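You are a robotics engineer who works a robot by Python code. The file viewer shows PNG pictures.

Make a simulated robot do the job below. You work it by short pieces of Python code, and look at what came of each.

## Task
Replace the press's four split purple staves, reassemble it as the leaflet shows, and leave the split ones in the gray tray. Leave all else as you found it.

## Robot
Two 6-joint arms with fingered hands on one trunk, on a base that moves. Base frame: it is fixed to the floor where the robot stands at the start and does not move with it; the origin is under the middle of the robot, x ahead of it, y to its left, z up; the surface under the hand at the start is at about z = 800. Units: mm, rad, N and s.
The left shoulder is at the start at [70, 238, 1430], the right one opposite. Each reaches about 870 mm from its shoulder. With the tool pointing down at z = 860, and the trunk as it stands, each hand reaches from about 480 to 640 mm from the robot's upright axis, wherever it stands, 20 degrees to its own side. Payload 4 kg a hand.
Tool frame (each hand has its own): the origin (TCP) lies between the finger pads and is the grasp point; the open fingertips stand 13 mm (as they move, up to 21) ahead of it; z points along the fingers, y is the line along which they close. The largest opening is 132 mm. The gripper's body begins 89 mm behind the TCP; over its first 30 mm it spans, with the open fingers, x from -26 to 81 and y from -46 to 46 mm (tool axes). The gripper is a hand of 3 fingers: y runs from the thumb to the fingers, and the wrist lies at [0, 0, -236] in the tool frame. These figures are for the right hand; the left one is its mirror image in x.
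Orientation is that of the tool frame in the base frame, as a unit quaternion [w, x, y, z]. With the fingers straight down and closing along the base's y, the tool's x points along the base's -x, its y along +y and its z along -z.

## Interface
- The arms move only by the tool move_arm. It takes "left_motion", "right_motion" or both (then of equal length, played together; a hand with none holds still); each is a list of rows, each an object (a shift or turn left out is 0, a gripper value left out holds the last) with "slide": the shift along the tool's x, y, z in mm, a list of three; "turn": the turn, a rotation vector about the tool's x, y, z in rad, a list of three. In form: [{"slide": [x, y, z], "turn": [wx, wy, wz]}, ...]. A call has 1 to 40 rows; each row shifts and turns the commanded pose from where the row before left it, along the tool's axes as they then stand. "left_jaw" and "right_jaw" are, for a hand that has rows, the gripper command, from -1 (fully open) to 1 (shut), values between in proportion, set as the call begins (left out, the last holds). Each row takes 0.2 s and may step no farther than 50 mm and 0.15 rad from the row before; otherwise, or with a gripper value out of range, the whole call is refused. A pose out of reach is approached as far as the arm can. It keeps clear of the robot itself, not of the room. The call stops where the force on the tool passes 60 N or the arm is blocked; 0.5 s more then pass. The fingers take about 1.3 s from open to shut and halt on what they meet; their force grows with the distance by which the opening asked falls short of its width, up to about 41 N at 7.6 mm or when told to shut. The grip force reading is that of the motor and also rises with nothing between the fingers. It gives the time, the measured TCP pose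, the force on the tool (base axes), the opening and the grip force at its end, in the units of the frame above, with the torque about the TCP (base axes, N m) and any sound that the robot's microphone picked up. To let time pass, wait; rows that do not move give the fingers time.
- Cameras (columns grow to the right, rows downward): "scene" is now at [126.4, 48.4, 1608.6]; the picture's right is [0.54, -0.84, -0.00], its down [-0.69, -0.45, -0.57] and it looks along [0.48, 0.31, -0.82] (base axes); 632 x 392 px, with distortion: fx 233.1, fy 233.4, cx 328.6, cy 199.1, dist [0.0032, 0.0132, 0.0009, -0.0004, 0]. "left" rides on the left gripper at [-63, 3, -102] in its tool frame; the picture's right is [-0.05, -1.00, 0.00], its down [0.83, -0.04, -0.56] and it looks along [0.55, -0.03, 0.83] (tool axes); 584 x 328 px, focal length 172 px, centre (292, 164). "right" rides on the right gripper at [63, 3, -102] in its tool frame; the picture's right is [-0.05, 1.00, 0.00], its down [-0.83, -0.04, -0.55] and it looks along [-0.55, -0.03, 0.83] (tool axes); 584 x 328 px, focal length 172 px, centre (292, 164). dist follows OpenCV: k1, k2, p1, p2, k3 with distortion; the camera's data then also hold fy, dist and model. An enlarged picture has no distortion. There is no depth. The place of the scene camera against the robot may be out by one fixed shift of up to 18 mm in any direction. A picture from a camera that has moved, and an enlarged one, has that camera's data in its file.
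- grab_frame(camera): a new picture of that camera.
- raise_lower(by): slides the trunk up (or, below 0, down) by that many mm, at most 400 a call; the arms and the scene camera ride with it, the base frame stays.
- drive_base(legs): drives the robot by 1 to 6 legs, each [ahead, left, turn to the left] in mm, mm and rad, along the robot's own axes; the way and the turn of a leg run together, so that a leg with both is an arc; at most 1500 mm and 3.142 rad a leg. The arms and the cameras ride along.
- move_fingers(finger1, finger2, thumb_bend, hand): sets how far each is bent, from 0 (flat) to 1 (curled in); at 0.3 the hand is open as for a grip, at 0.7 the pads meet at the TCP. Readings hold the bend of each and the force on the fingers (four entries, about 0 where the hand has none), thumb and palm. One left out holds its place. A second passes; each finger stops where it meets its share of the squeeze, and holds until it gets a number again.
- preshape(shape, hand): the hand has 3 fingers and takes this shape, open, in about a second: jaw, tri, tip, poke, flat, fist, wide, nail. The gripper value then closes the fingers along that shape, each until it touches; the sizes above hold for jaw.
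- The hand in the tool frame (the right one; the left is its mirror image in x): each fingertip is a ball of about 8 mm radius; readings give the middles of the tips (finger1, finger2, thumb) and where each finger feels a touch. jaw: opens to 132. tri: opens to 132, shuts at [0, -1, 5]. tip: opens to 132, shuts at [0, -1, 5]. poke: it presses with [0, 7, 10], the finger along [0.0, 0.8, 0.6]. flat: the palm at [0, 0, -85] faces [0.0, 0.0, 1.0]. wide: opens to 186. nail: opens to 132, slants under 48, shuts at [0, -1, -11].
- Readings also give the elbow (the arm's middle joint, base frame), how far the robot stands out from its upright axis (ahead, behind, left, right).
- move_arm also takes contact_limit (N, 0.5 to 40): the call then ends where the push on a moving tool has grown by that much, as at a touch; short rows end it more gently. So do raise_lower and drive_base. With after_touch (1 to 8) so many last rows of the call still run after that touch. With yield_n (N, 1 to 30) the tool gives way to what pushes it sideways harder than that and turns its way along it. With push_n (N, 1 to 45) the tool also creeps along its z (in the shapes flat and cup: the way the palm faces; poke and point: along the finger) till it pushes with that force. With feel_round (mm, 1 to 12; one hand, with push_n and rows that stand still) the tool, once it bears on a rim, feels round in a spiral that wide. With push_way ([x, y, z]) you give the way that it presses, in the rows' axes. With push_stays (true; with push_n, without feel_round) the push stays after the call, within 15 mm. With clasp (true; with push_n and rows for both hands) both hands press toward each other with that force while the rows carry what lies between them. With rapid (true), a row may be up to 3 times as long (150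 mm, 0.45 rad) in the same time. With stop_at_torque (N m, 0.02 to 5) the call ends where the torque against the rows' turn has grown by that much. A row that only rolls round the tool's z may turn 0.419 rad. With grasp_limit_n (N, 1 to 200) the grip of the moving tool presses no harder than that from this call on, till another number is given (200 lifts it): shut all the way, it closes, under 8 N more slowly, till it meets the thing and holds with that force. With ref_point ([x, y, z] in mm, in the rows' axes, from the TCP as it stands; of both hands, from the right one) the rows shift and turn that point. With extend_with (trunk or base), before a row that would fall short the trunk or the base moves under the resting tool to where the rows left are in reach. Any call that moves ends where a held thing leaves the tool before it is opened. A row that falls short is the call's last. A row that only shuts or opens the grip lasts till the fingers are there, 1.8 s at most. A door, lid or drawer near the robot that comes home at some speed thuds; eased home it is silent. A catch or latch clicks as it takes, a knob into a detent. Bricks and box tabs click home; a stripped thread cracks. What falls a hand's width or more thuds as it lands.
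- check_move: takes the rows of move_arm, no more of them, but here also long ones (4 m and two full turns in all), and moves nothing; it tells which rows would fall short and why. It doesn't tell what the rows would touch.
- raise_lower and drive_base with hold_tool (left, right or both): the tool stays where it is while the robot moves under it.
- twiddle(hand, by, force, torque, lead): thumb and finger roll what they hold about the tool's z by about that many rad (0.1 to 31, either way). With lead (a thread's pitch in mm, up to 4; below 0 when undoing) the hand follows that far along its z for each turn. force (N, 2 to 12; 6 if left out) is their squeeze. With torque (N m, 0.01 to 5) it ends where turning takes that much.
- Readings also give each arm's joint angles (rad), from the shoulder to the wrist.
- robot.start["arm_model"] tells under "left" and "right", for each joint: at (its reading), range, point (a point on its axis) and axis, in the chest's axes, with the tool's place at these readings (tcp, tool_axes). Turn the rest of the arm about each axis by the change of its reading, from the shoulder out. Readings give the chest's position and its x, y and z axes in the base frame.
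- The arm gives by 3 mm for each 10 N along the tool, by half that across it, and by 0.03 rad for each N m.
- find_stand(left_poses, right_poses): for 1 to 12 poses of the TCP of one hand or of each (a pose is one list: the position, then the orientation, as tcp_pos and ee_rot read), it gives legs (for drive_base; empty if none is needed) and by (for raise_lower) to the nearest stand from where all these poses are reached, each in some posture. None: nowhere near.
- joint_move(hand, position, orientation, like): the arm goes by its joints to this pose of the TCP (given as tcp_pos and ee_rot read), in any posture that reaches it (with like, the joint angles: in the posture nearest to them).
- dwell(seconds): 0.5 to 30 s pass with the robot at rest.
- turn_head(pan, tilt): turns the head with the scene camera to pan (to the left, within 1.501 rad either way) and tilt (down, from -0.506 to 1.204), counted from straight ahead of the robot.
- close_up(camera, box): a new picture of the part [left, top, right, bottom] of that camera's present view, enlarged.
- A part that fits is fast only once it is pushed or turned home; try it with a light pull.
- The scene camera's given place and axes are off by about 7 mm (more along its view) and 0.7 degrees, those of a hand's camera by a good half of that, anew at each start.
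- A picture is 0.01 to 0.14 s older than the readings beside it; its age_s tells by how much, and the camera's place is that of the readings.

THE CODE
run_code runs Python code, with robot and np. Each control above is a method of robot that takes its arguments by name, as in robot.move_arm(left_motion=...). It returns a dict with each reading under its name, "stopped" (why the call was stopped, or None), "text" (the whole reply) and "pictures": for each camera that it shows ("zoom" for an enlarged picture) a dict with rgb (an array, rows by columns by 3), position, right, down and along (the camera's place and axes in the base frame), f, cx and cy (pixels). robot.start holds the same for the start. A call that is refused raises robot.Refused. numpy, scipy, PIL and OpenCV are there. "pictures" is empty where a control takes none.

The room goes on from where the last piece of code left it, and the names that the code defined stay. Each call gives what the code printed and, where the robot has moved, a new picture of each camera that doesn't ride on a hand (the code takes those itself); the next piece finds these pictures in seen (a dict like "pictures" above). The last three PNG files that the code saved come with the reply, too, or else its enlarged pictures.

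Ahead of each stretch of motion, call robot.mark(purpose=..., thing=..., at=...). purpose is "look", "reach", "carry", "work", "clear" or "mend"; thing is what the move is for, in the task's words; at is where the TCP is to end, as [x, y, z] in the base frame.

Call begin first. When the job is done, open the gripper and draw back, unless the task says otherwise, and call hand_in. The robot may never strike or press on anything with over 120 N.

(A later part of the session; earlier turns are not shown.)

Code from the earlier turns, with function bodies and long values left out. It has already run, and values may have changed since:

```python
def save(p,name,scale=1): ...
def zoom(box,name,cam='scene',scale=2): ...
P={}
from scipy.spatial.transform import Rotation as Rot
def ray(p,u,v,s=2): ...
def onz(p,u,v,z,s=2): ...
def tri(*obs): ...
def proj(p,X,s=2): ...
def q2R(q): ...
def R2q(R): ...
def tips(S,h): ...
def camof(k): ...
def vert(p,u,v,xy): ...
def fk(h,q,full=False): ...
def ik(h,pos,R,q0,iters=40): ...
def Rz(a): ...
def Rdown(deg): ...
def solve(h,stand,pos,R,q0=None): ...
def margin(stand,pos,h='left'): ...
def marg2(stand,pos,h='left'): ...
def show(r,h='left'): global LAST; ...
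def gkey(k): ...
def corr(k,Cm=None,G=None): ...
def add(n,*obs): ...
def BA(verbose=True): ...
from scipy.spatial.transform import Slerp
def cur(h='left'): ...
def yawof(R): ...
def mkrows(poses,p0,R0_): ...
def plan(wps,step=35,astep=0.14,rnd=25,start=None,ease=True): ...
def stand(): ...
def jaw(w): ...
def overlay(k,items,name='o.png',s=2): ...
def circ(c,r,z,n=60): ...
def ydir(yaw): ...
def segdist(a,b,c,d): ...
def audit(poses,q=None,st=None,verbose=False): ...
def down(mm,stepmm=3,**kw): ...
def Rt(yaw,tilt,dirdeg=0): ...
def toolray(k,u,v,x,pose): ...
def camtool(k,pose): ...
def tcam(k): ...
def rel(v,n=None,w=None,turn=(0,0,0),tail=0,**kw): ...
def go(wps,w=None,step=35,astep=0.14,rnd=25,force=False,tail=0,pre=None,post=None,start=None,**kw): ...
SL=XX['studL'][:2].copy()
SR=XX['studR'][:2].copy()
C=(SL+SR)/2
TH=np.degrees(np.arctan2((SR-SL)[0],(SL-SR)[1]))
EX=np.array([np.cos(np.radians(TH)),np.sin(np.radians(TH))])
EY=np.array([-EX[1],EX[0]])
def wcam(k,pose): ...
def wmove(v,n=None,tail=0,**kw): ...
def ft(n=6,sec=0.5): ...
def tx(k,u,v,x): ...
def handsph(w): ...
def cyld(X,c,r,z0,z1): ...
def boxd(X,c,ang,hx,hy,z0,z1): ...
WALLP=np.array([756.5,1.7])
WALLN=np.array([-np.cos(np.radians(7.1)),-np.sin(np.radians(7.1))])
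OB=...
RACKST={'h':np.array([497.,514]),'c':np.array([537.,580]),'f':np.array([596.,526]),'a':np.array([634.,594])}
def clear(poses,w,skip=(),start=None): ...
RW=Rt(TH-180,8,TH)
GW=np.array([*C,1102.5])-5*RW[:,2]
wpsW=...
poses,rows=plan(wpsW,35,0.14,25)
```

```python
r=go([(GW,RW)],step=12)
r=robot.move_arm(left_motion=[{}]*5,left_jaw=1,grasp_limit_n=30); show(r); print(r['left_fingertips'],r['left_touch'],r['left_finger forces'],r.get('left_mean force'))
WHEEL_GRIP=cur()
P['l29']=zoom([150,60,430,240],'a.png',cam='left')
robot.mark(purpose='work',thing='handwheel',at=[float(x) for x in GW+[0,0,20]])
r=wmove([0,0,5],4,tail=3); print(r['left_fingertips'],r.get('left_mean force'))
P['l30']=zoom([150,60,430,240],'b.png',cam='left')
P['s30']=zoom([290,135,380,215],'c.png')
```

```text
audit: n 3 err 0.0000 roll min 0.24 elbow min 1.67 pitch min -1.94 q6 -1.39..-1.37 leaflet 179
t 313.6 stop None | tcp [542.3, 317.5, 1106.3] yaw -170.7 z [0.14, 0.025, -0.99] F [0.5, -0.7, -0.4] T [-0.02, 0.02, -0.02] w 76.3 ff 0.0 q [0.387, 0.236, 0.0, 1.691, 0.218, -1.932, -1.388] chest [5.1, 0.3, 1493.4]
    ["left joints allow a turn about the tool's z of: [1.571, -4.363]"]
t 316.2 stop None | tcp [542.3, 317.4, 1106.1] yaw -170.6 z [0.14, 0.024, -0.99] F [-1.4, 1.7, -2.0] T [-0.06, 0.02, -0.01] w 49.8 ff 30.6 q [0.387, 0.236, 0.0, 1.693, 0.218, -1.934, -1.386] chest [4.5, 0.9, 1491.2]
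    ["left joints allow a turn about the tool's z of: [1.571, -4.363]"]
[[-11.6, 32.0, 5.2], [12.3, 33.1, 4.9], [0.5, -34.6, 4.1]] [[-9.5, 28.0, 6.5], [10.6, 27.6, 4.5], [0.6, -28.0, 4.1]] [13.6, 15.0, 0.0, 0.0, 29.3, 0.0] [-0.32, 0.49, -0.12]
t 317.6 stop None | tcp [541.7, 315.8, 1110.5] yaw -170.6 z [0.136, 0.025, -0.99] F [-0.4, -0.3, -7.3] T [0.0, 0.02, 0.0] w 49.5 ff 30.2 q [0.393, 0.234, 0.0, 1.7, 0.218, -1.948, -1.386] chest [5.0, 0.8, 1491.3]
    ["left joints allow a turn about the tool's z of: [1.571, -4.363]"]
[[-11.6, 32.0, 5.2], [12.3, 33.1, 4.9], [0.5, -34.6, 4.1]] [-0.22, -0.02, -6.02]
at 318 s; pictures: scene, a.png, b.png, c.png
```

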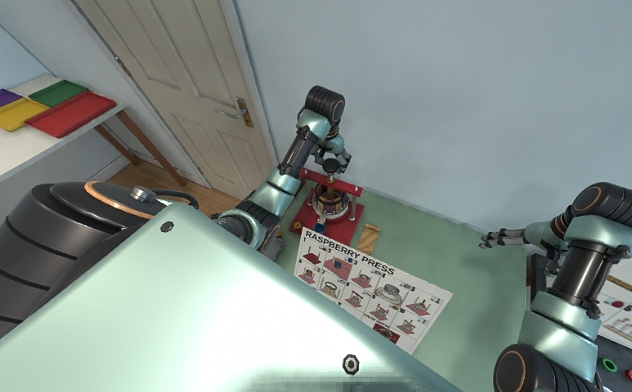

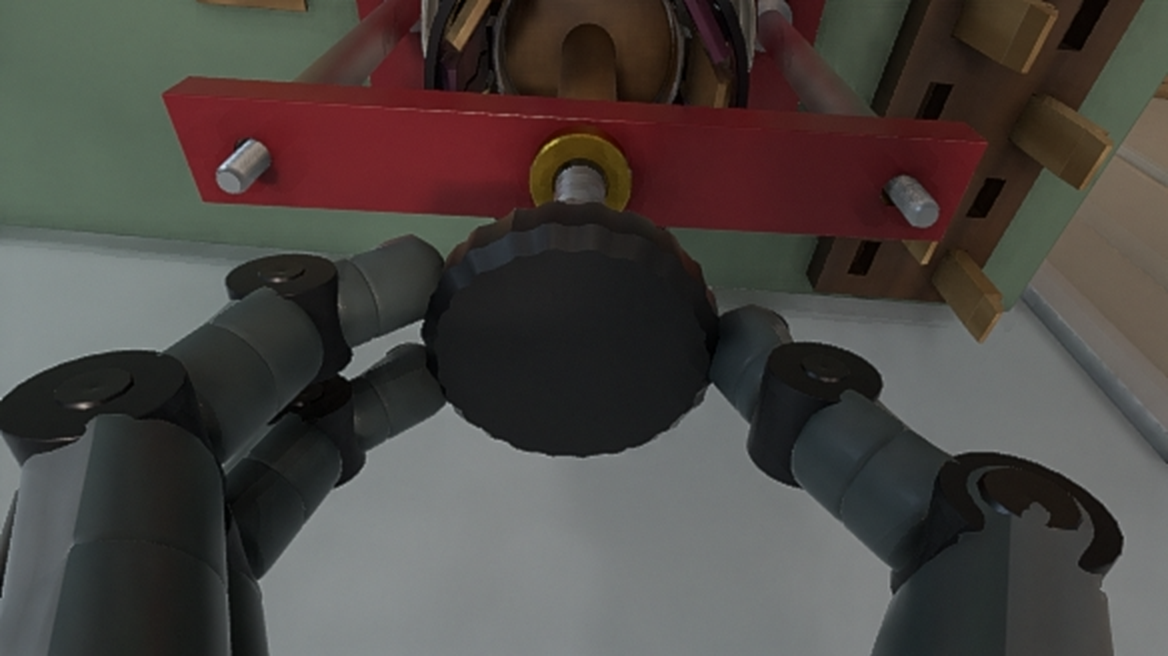

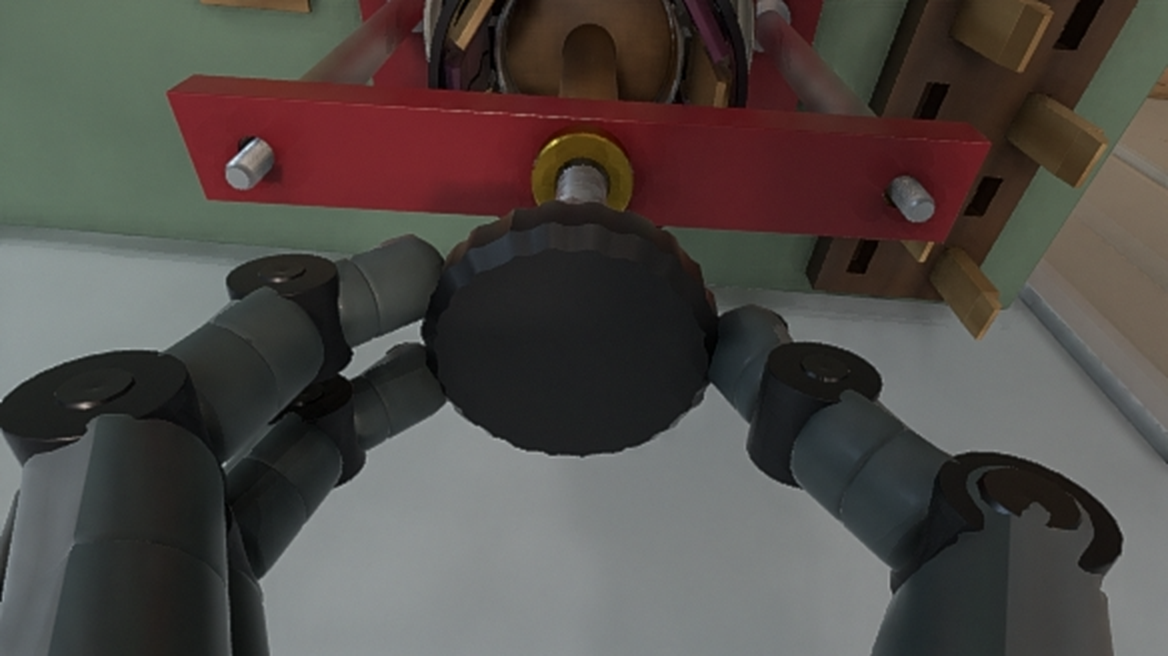

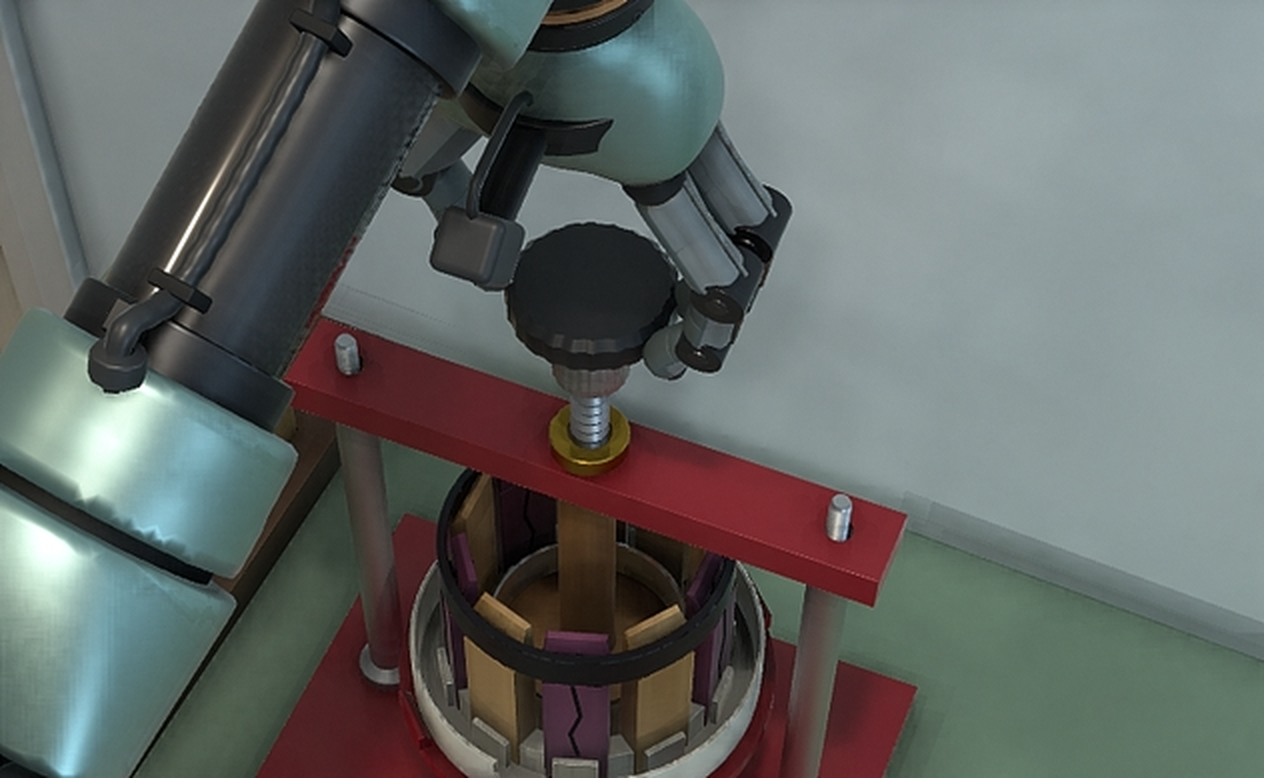

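```python
p0,Rc0=cur()
RC=np.array([511.7,124.2]); RTH=7.8
def barpose(xy,zb,dyaw,base=WHEEL_GRIP):
    # pose of the TCP for the bar's centre at xy, its underside at zb, turned by dyaw
    Rr=Rz(np.radians(dyaw)); off=base[0]-np.array([*C,1006.])
    return (np.array([*xy,zb])+Rr@off, Rr@base[1])
DY=RTH+90-TH
def tf(ex,ey): return C+ex*EX+ey*EY
wpsB=[barpose(C,1052,0),barpose(tf(-42,-25),1052,0),barpose(tf(-58,-110),1015,25),barpose(tf(-55,-180),975,75),barpose(RC+[6,1],920,DY),barpose(RC+[6,1],830,DY)]
def barclear(poses,base=WHEEL_GRIP,skip=('wheel','spindle','bar')):
    L=np.array([[*(C+a*EX+b*EY),z] for a in (-15.5,0,15.5) for b in np.linspace(-115,115,47) for z in (1006,1021)]+[[*C,996]])
    Lt=(L-base[0])@base[1]; out={}
    for i,((pa,Ra),(pb,Rb)) in enumerate(zip(poses[:-1],poses[1:])):
        sl=Slerp([0,1],Rot.from_matrix([Ra,Rb]))
        for t in (0.33,0.66,1):
            X=pa+(pb-pa)*t+Lt@sl(t).as_matrix().T
            for k,f in list(OB.items())+[('stem',lambda X:cyld(X,C,11,900,996))]:
                if k in skip: continue
                d=f(X).min()
                if d<out.get(k,(40,))[0]: out[k]=(round(float(d),1),i)
    print('bar clear:',out)
for bx in (-40,-55,-70):
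    st=(bx,1,0,1491.5)
    poses,rows=plan(wpsB,20,0.08,25,start=barpose(C,1046,0)); audit(poses,st=st)
barclear(poses); clear(poses,50,skip=('wheel','spindle','bar'))
```

```text
audit: n 28 err 0.0436 roll min -0.33 elbow min 0.77 pitch min -2.01 q6 -1.42..0.35 leaflet 131
audit: n 28 err 0.0172 roll min -0.31 elbow min 0.62 pitch min -2.01 q6 -1.44..0.37 leaflet 140
audit: n 28 err 0.0000 roll min -0.29 elbow min 0.36 pitch min -2.00 q6 -1.45..0.42 leaflet 155
bar clear: {'postL': (11.7, 1), 'postR': (11.7, 1)}
clear: {}
at 318 s; pictures: none, as the robot has not moved
```

```python
st=(-62,1,0,1491.5)
wpsB=[barpose(C,1049,0),barpose(tf(-27,-3),1049,0),barpose(tf(-45,-40),1012,0),barpose(tf(-58,-110),990,25),barpose(tf(-55,-180),960,75),barpose(RC+[2,0],915,DY),barpose(RC+[2,0],830,DY)]
poses,rows=plan(wpsB,16,0.08,20,start=barpose(C,1044,0)); audit(poses,st=st,verbose=True)
barclear(poses); clear(poses,50,skip=('wheel','spindle','bar'))
```

```text
[ 538.74  316.39 1149.1 ] [ 0.63  0.19  0.    1.44  0.15 -1.93 -1.44] 0.0 [ 215.5   297.67 1256.5 ] 216
[ 523.96  311.77 1148.65] [ 0.59  0.19  0.    1.52  0.16 -1.97 -1.43] 0.0 [ 204.6   297.58 1247.17] 210
[ 514.12  302.51 1142.02] [ 0.55  0.17  0.    1.56  0.14 -1.97 -1.42] 0.0 [ 195.54  291.63 1238.71] 197
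[ 510.67  291.45 1131.7 ] [ 0.52  0.14  0.    1.57  0.11 -1.96 -1.42] 0.0 [ 190.    281.97 1232.79] 189
[ 507.48  280.23 1121.47] [ 0.5   0.11  0.    1.58  0.08 -1.94 -1.42] 0.0 [ 184.57  271.89 1227.49] 181
[ 505.22  267.49 1112.95] [ 0.48  0.07  0.    1.58  0.05 -1.93 -1.42] 0.0 [ 180.37  260.2  1223.43] 175
[ 504.34  257.24 1108.23] [ 0.48  0.03  0.    1.58 -0.   -1.92 -1.35] 0.0 [ 178.76  248.47 1221.65] 172
[ 504.03  245.67 1104.46] [ 0.47 -0.01  0.    1.57 -0.05 -1.91 -1.27] 0.0 [ 177.94  235.52 1220.9 ] 169
[ 503.8   232.93 1100.55] [ 0.47 -0.05  0.    1.56 -0.11 -1.9  -1.2 ] 0.0 [ 177.13  221.77 1220.82] 167
[ 503.57  220.19 1096.64] [ 0.47 -0.09  0.    1.55 -0.16 -1.89 -1.12] 0.0 [ 176.32  208.45 1221.4 ] 164
[ 503.67  207.4  1092.53] [ 0.47 -0.13  0.    1.53 -0.21 -1.88 -1.04] 0.0 [ 175.79  195.67 1222.73] 162
[ 504.48  196.88 1088.76] [ 0.47 -0.16  0.    1.5  -0.25 -1.86 -0.96] 0.0 [ 176.17  185.58 1224.73] 161
[ 505.29  190.67 1086.36] [ 0.48 -0.18  0.    1.48 -0.27 -1.86 -0.88] 0.0 [ 177.28  179.49 1226.69] 161
[ 506.34  184.53 1083.85] [ 0.49 -0.2   0.    1.46 -0.3  -1.85 -0.8 ] 0.0 [ 178.76  173.91 1228.94] 161
[ 507.62  178.4  1081.22] [ 0.5  -0.22  0.    1.43 -0.32 -1.84 -0.71] 0.0 [ 180.63  168.84 1231.46] 161
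[ 508.95  172.25 1078.55] [ 0.51 -0.23  0.    1.4  -0.34 -1.83 -0.63] 0.0 [ 182.76  164.17 1234.19] 161
[ 510.29  166.09 1075.88] [ 0.52 -0.24  0.    1.37 -0.35 -1.82 -0.54] 0.0 [ 185.11  159.91 1237.08] 162
[ 511.62  159.93 1073.22] [ 0.53 -0.26  0.    1.34 -0.37 -1.82 -0.45] 0.0 [ 187.7   156.05 1240.14] 162
[ 512.96  153.77 1070.55] [ 0.54 -0.27  0.    1.3  -0.38 -1.81 -0.36] 0.0 [ 190.51  152.56 1243.37] 163
[ 514.29  147.62 1067.88] [ 0.56 -0.28  0.    1.27 -0.39 -1.8  -0.27] 0.0 [ 193.55  149.43 1246.76] 163
[ 515.18  143.29 1065.69] [ 0.57 -0.28  0.    1.24 -0.39 -1.8  -0.19] 0.0 [ 196.45  147.58 1249.69] 163
[ 515.89  139.44 1063.13] [ 0.58 -0.29  0.    1.21 -0.39 -1.79 -0.1 ] 0.0 [ 199.28  146.25 1252.45] 164
[ 516.49  135.35 1059.4 ] [ 0.59 -0.29  0.    1.17 -0.39 -1.79 -0.01] 0.0 [ 202.05  145.11 1255.17] 164
[ 516.59  127.99 1045.95] [ 0.6  -0.3   0.    1.11 -0.39 -1.75  0.09] 0.0 [ 203.87  143.35 1257.38] 163
[ 515.12  125.48 1030.83] [ 0.61 -0.3   0.    1.06 -0.38 -1.71  0.17] 0.0 [ 204.54  144.33 1257.57] 161
[ 513.99  123.92 1015.43] [ 0.61 -0.29  0.    1.   -0.37 -1.67  0.25] 0.0 [ 206.02  146.06 1258.15] 160
[513.48 123.23 999.94] [ 0.62 -0.28  0.    0.95 -0.36 -1.63  0.29] 0.0 [ 207.71  148.11 1258.82] 160
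[513.44 123.19 984.42] [ 0.62 -0.28  0.    0.89 -0.36 -1.58  0.31] 0.0 [ 209.9   150.39 1259.87] 160
[513.44 123.19 968.9 ] [ 0.64 -0.27  0.    0.82 -0.35 -1.52  0.33] 0.0 [ 213.27  152.74 1262.01] 155
[513.44 123.19 953.38] [ 0.66 -0.26  0.    0.74 -0.34 -1.46  0.35] 0.0 [ 218.12  155.13 1265.61] 149
[513.44 123.19 937.86] [ 0.69 -0.25  0.    0.64 -0.33 -1.39  0.37] 0.0 [ 225.07  157.57 1271.46] 143
[513.44 123.19 930.1 ] [ 0.71 -0.25  0.    0.57 -0.33 -1.36  0.38] 0.0 [ 229.76  158.81 1275.79] 142
audit: n 32 err 0.0000 roll min -0.30 elbow min 0.57 pitch min -1.97 q6 -1.44..0.38 leaflet 142
bar clear: {'postL': (5.3, 1), 'postR': (5.3, 1), 'stem': (24.9, 4), 'basket': (27.9, 9)}
clear: {}
at 318 s; pictures: none, as the robot has not moved
```

```python
robot.mark(purpose='carry',thing='crossbar',at=[514,123,916])
r=robot.drive_base(legs=[[-66,0,0]],hold_tool='left'); show(r); print(r['robot x, y, heading'],r['chest axes'])
P['l31']=zoom([150,60,430,240],'b.png',cam='left')
P['s31']=zoom([290,115,380,195],'c.png')
```

```text
t 319.8 stop None | tcp [543.1, 316.4, 1109.7] yaw -170.6 z [0.134, 0.025, -0.991] F [0.3, 0.7, -6.9] T [0.02, 0.0, 0.02] w 49.7 ff 30.4 q [0.59, 0.178, 0.0, 1.391, 0.14, -1.843, -1.449] chest [-58.7, 1.2, 1491.0]
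[-65.8, -0.7, 0.001] [[1.0, 0.0, -0.0046], [0.0, 1.0, -0.0008], [0.0046, 0.0008, 1.0]]
at 320 s; pictures: scene, b.png, c.png
```

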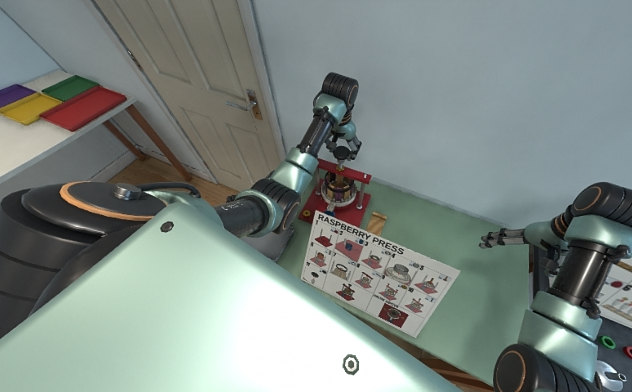

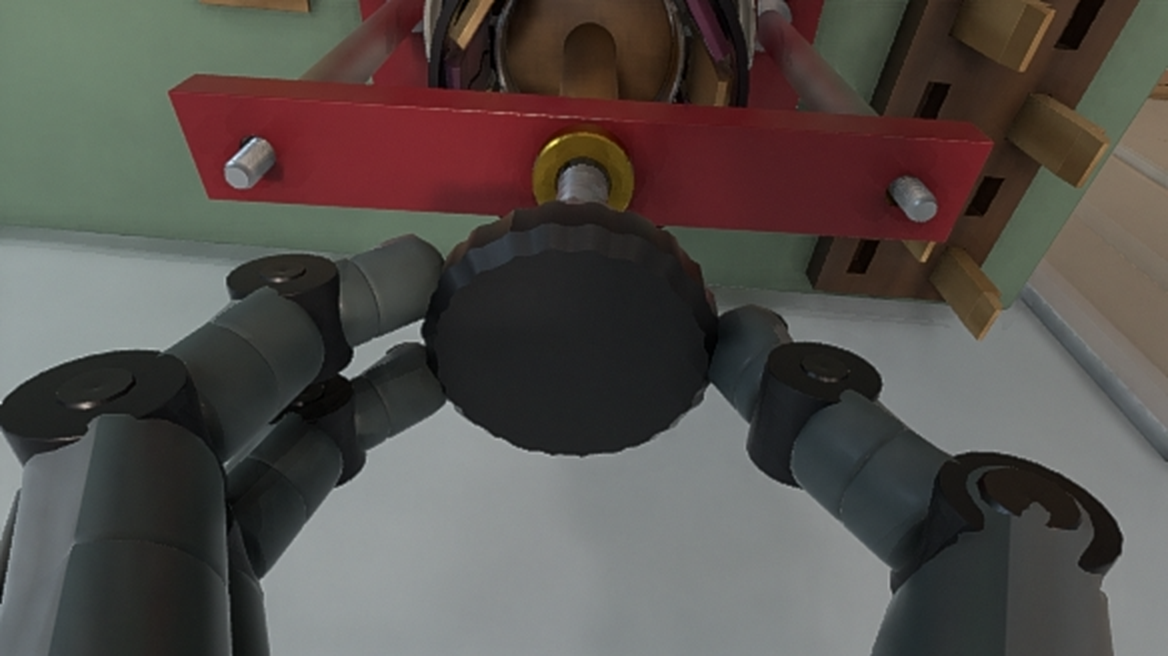

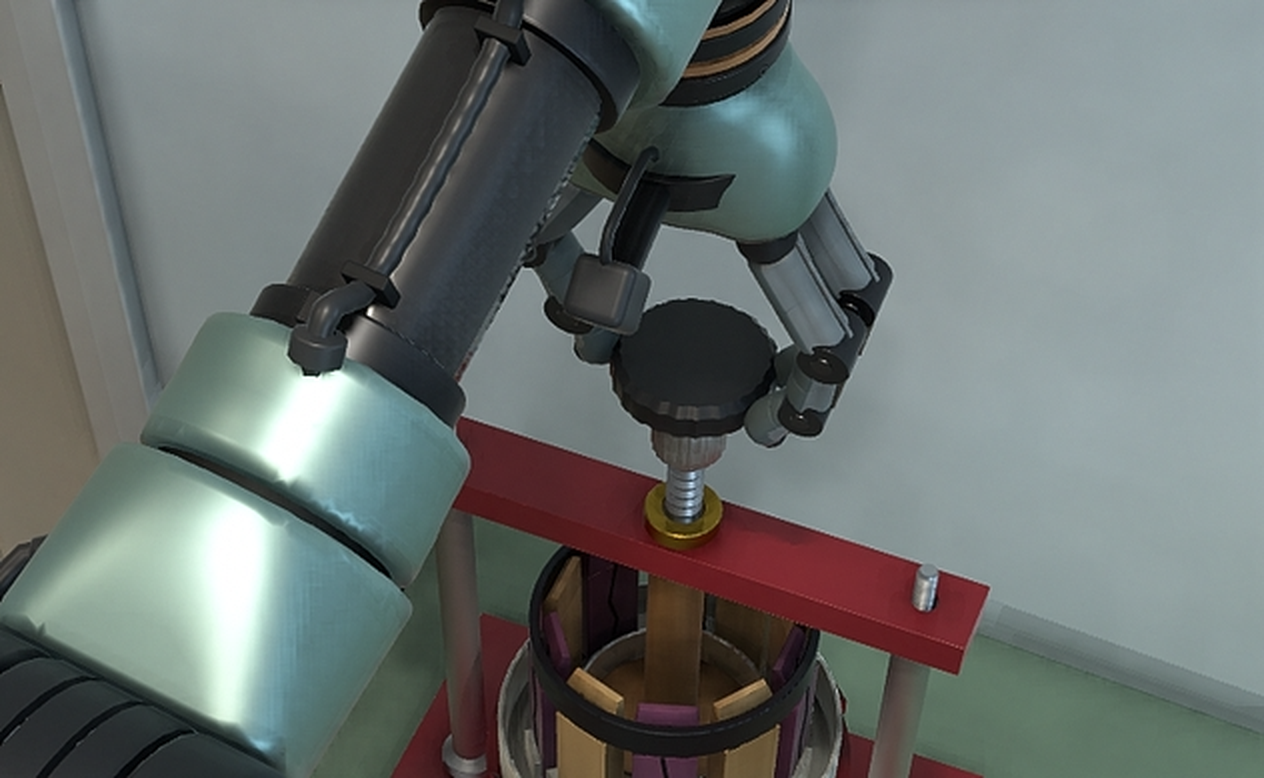

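```python
zoom([298,255,378,312],'a.png')
zoom([360,285,440,340],'b.png')
r=wmove([0,0,20],1,tail=3); print(r.get('left_mean force'),r['left_fingertips'])
P['l32']=zoom([150,60,430,240],'c.png',cam='left')
```

```text
t 320.6 stop None | tcp [541.7, 315.6, 1129.6] yaw -170.6 z [0.136, 0.025, -0.99] F [-0.8, 1.7, -6.1] T [0.03, 0.0, -0.01] w 49.3 ff 30.0 q [0.611, 0.182, 0.0, 1.424, 0.143, -1.894, -1.445] chest [-60.3, 1.0, 1491.3]
    ["left joints allow a turn about the tool's z of: [1.571, -4.363]"]
[-0.14, 0.63, -5.52] [[-11.6, 32.0, 5.2], [12.3, 33.1, 4.9], [0.5, -34.6, 4.1]]
at 321 s; pictures: scene, a.png, b.png, c.png
```

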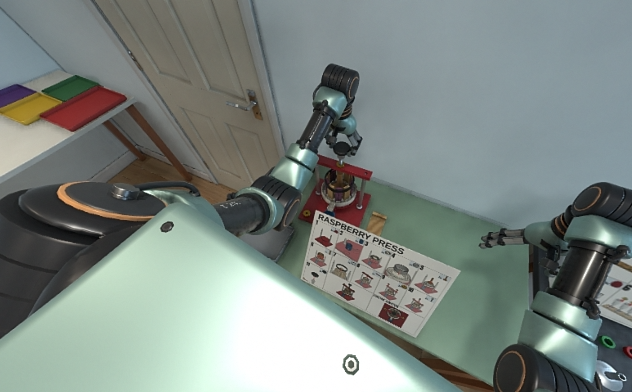

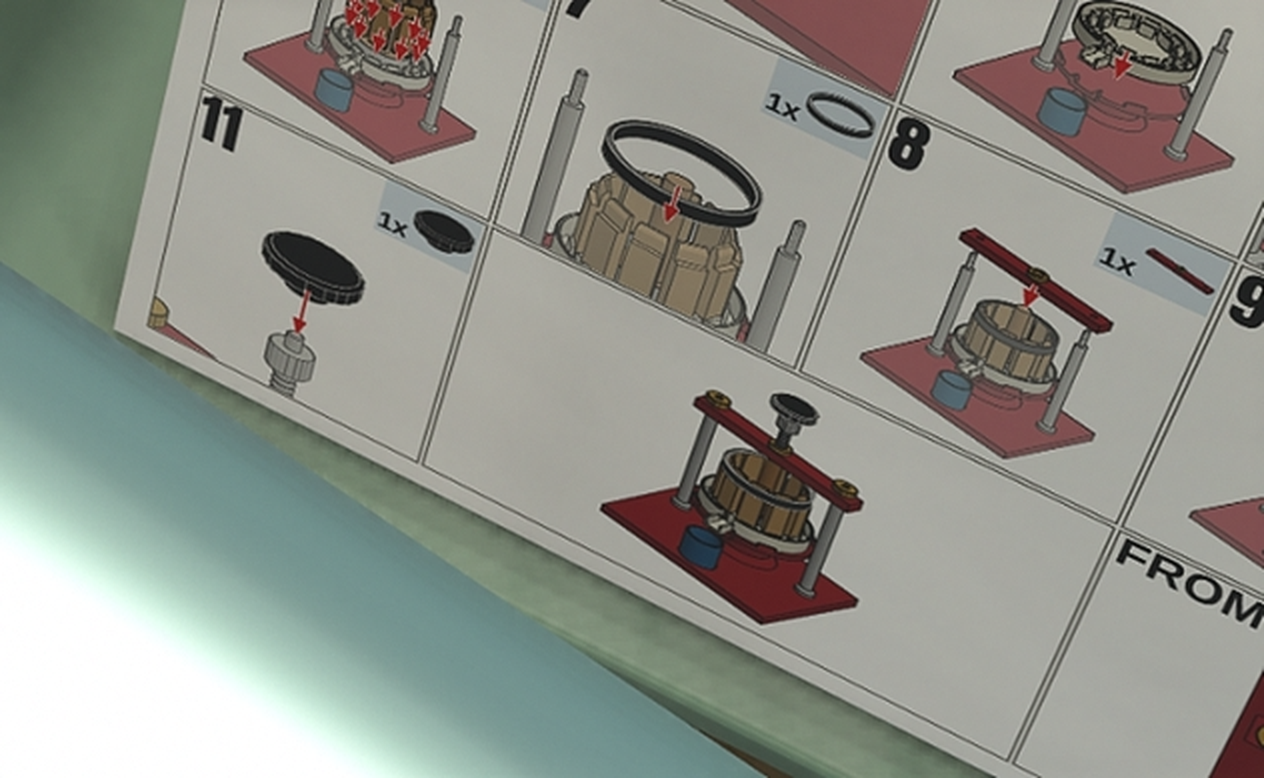

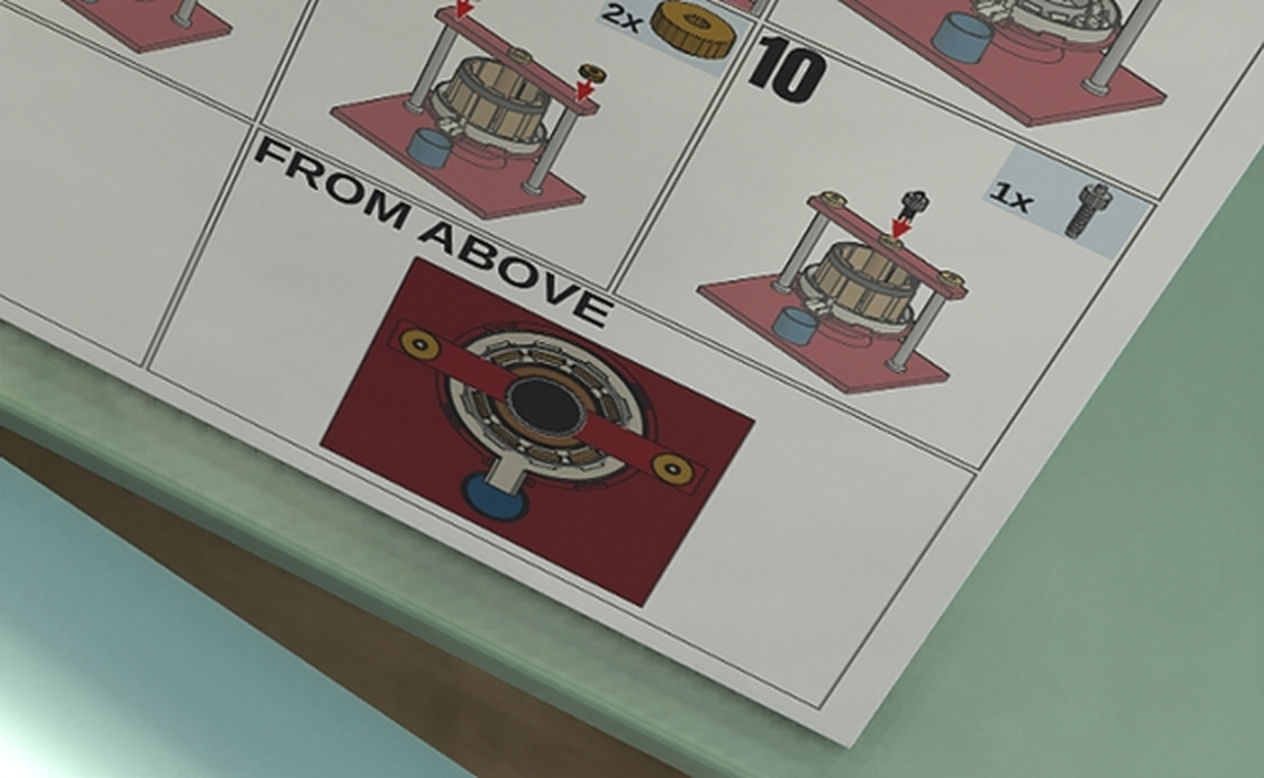

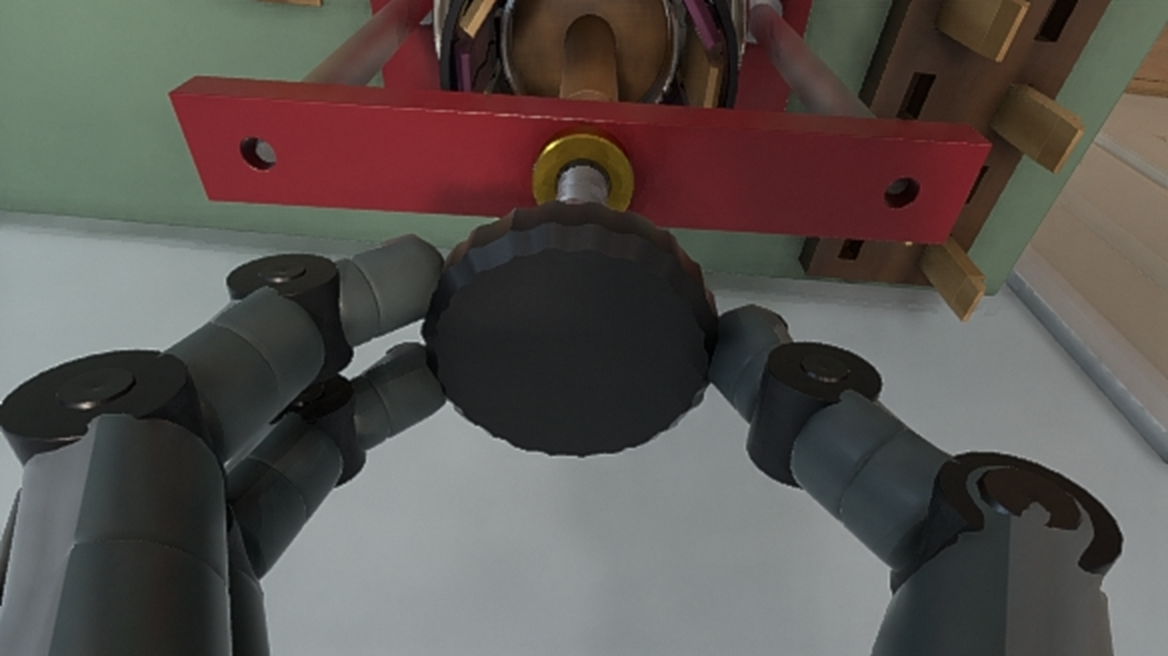

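```python
r=wmove([0,0,14],3,tail=3); print(r.get('left_mean force'))
BAR_FREE=cur()
P['l33']=zoom([150,60,430,240],'b.png',cam='left')
P['s33']=zoom([305,135,385,205],'c.png')
P['r33']=zoom([440,0,584,150],'a.png',cam='right')
```

```text
t 321.9 stop None | tcp [541.6, 317.2, 1143.6] yaw -170.6 z [0.136, 0.025, -0.99] F [-0.2, -0.4, -5.0] T [0.0, -0.01, 0.02] w 49.3 ff 30.2 q [0.627, 0.187, 0.0, 1.443, 0.15, -1.929, -1.443] chest [-60.3, 0.8, 1491.3]
    ["left joints allow a turn about the tool's z of: [1.571, -4.363]"]
[-0.08, -0.13, -6.11]
at 322 s; pictures: scene, b.png, c.png, a.png
```

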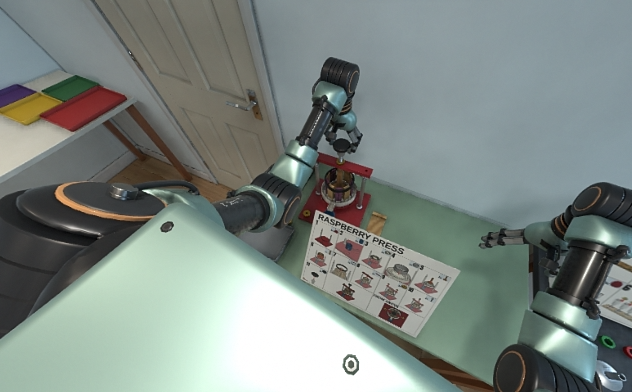

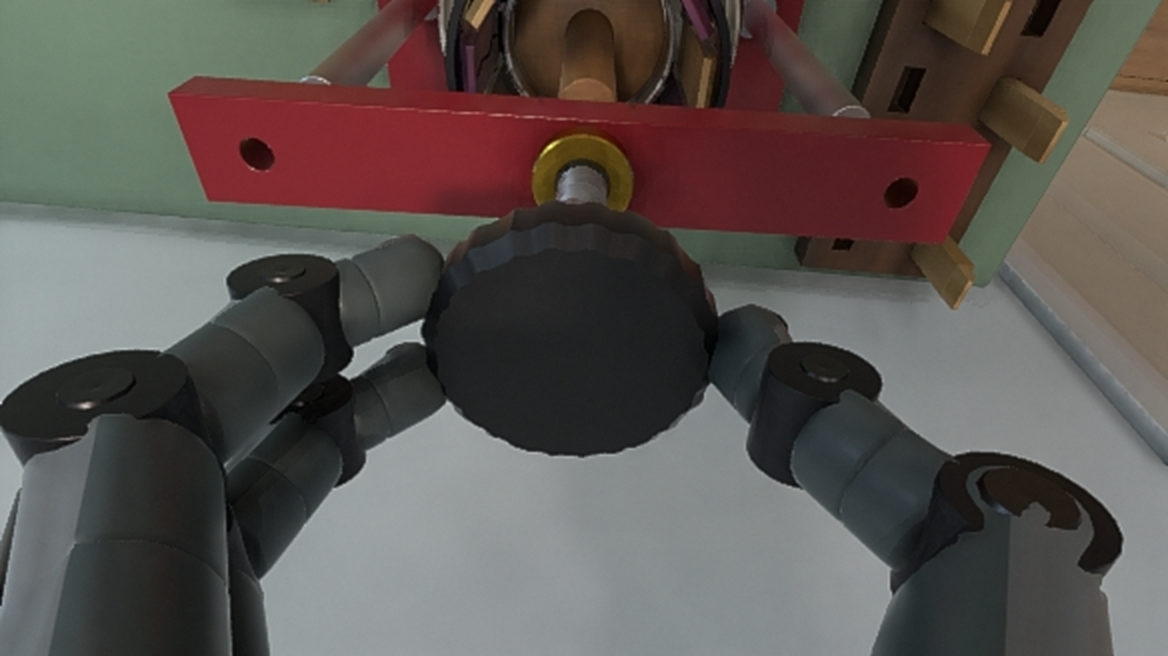

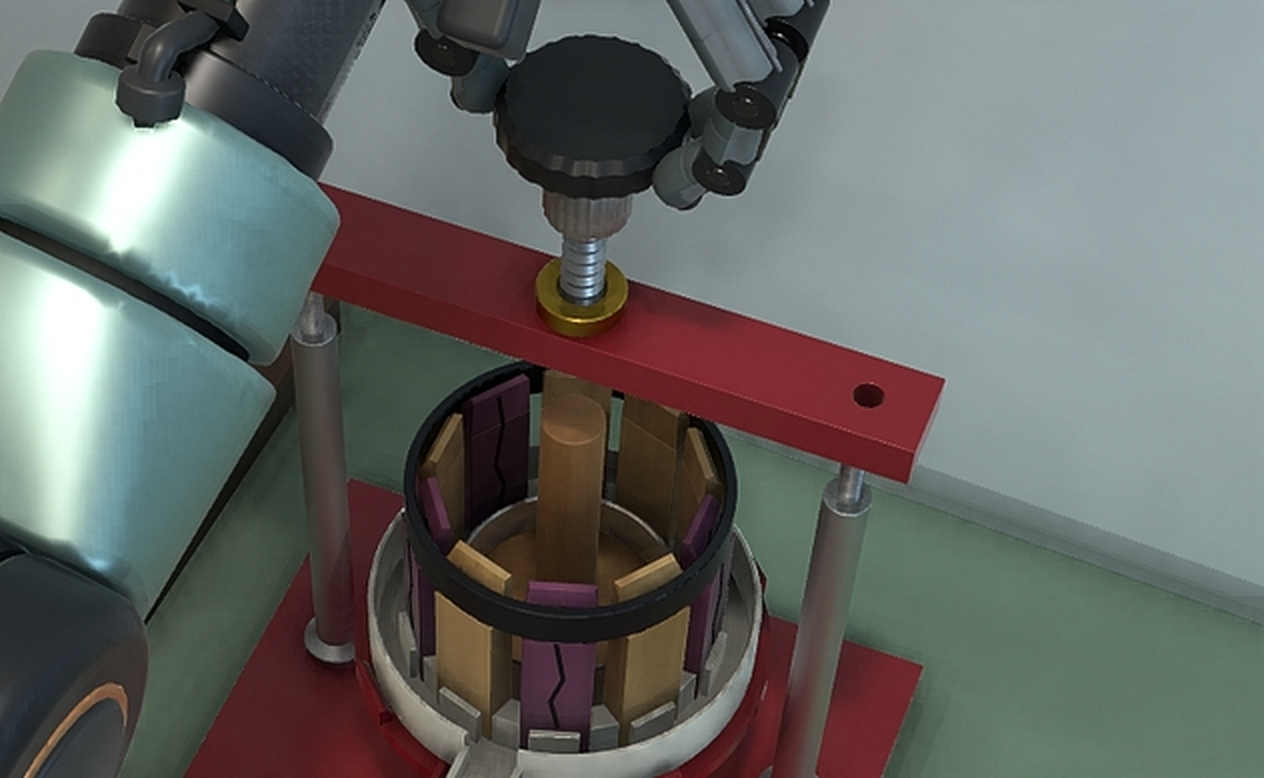

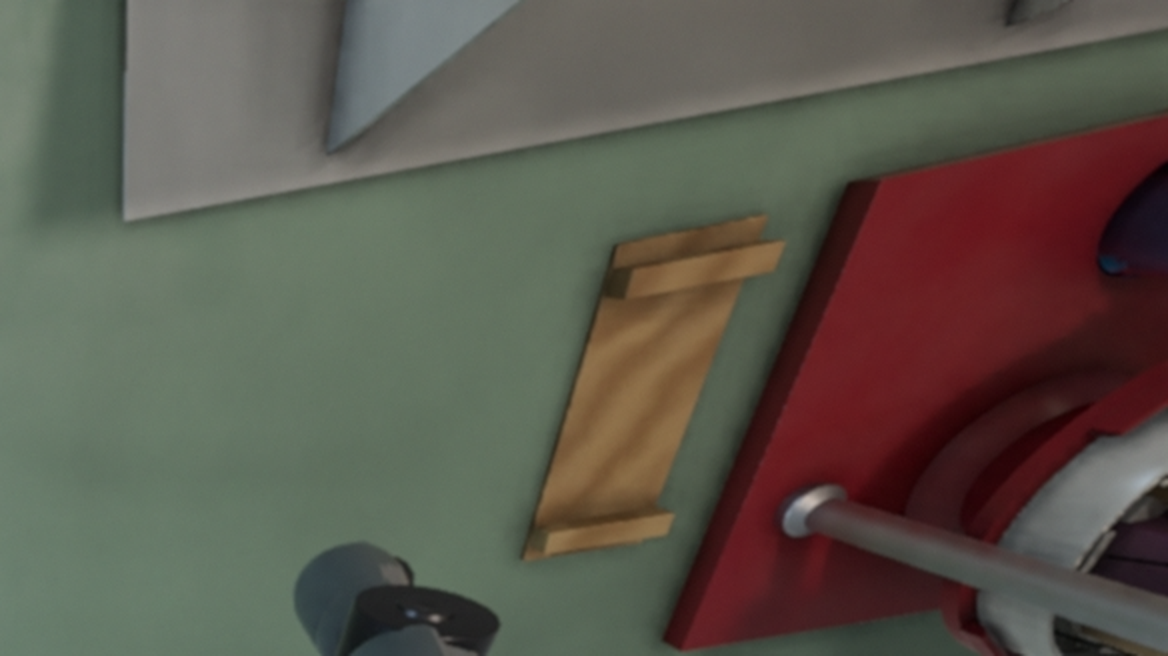

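```python
print('stem top',vert(corr('s33'),573,420,C))
base=(np.array([542.1,316.8,1106.1]),WHEEL_GRIP[1])
wpsB=[barpose(xy,z,a,base) for xy,z,a in [(C,1049,0),(tf(-32,-3),1049,0),(tf(-46,-40),1012,0),(tf(-58,-110),990,25),(tf(-55,-180),960,75),(RC+[1,0],915,DY),(RC+[1,0],832,DY)]]
st0=barpose(C,1043.5,0,base)
poses,rows=plan(wpsB,14,0.08,20,start=st0); audit(poses); barclear([st0]+poses,base); print(len(rows))
r=go(wpsB,step=14,astep=0.08,rnd=20,start=st0,tail=2); print(r.get('left_mean force'))
P['l34']=zoom([150,20,430,260],'b.png',cam='left')
P['s34']=zoom([335,170,425,250],'c.png')
P['r34']=zoom([460,0,584,150],'a.png',cam='right')
```

```text
stem top (1000.437685343554, 0.10493750863196849)
audit: n 34 err 0.0000 roll min -0.30 elbow min 0.62 pitch min -1.98 q6 -1.44..0.38 leaflet 140
bar clear: {'postL': (5.3, 0), 'postR': (5.3, 0), 'stem': (25.8, 6), 'basket': (28.0, 11)}
34
audit: n 34 err 0.0000 roll min -0.30 elbow min 0.62 pitch min -1.98 q6 -1.44..0.38 leaflet 140
t 326.6 stop None | tcp [507.4, 179.5, 1082.7] yaw -132.2 z [0.093, 0.111, -0.99] F [0.2, 0.4, -6.8] T [-0.03, 0.03, -0.04] w 49.3 ff 29.7 q [0.483, -0.22, 0.0, 1.463, -0.326, -1.854, -0.75] chest [-59.6, 0.5, 1491.5]
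    ["left hand out of reach, approached as far as the arm can: row 17 (row 17: the arm would meet the robot's body; short by 7.0 mm and 0.07 rad)", "left joints allow a turn about the tool's z of: [2.269, -3.665]"]
None
at 327 s; pictures: scene, b.png, c.png, a.png
```

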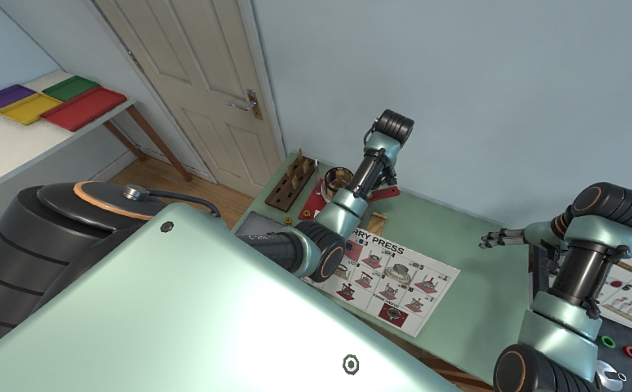

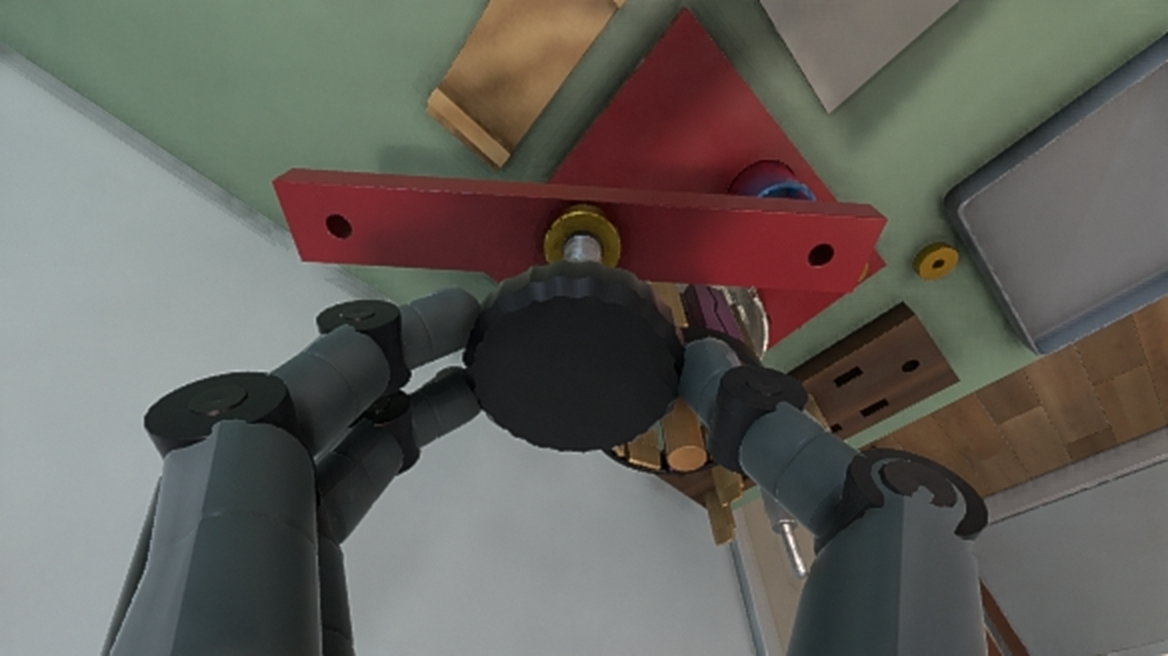

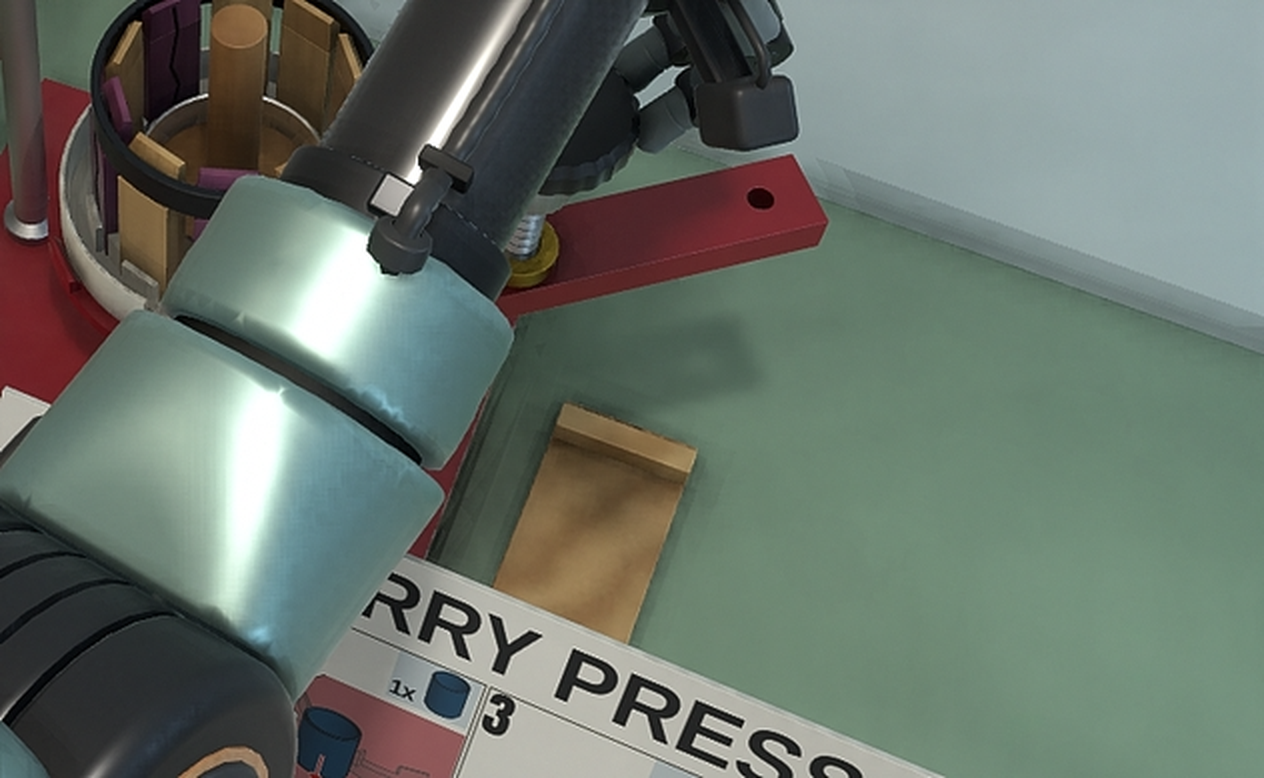

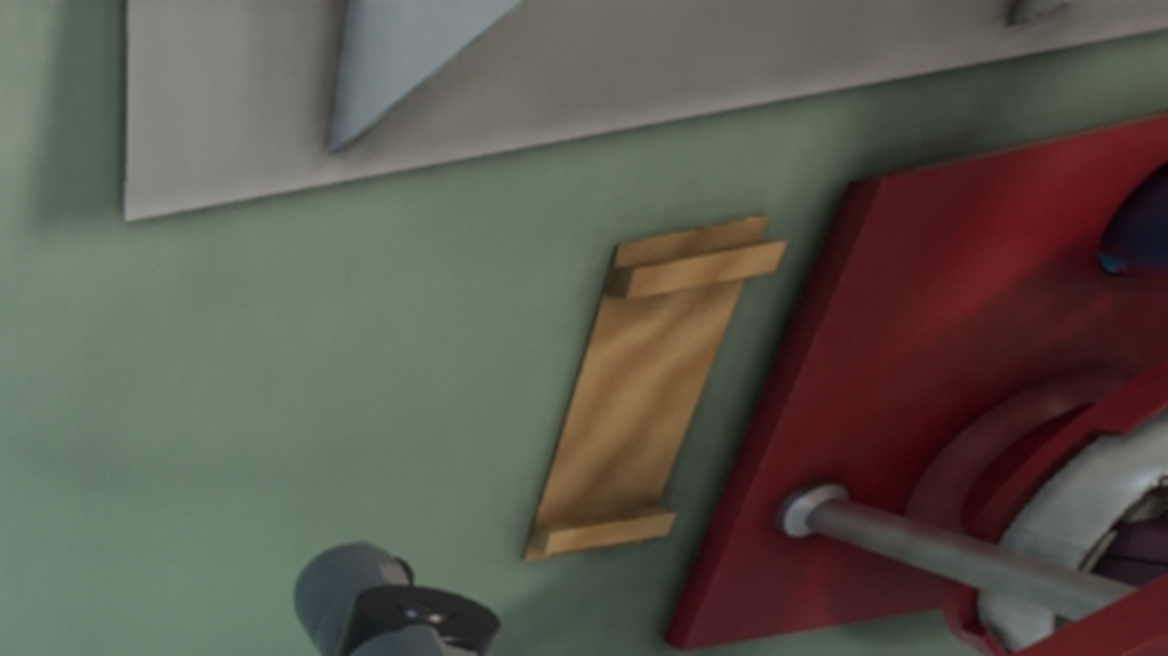

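```python
def chk(poses,start=None):
    rows=mkrows(poses,*(start or cur())); t=robot.check_move(left_motion=rows[:40])['text']; return t.split('\n')
for name,w in {'a':[(RC+[4,45],920,65),(RC+[8,25],860,DY),(RC+[10,3],840,DY),(RC+[10,3],814,DY)],
               'b':[(RC+[15,45],920,65),(RC+[25,25],860,DY),(RC+[25,8],840,DY),(RC+[25,8],814,DY)]}.items():
    wp=[barpose(xy,z,a,base) for xy,z,a in w]
    poses,rows=plan(wp,14,0.08,20); audit(poses); barclear([cur()]+poses,base); print(name,chk(poses))
```

```text
audit: n 17 err 0.0032 roll min -0.24 elbow min 0.17 pitch min -1.84 q6 -0.70..0.45 leaflet 149
bar clear: {}
a ['every row is in reach', 'left fingertips at the last pose, as now bent (base frame): [[554.0, 119.0, 907.0], [552.0, 142.0, 910.0], [487.0, 122.0, 910.0]]']
audit: n 16 err 0.1373 roll min -0.22 elbow min 0.20 pitch min -1.83 q6 -0.70..0.43 leaflet 142
bar clear: {'postR': (38.0, 4)}
b ['left hand would fall short: row 15, 16 (row 15: the arm is stretched; short by 14.0 mm and 0.0 rad; the last pose is in reach with the trunk moved by -150.0 mm; with extend_with the robot looks for a place from which the rows are in reach)', 'left fingertips at the last pose, as now bent (base frame): [[569.0, 123.0, 907.0], [567.0, 147.0, 910.0], [502.0, 126.0, 910.0]]']
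at 327 s; pictures: scene
```

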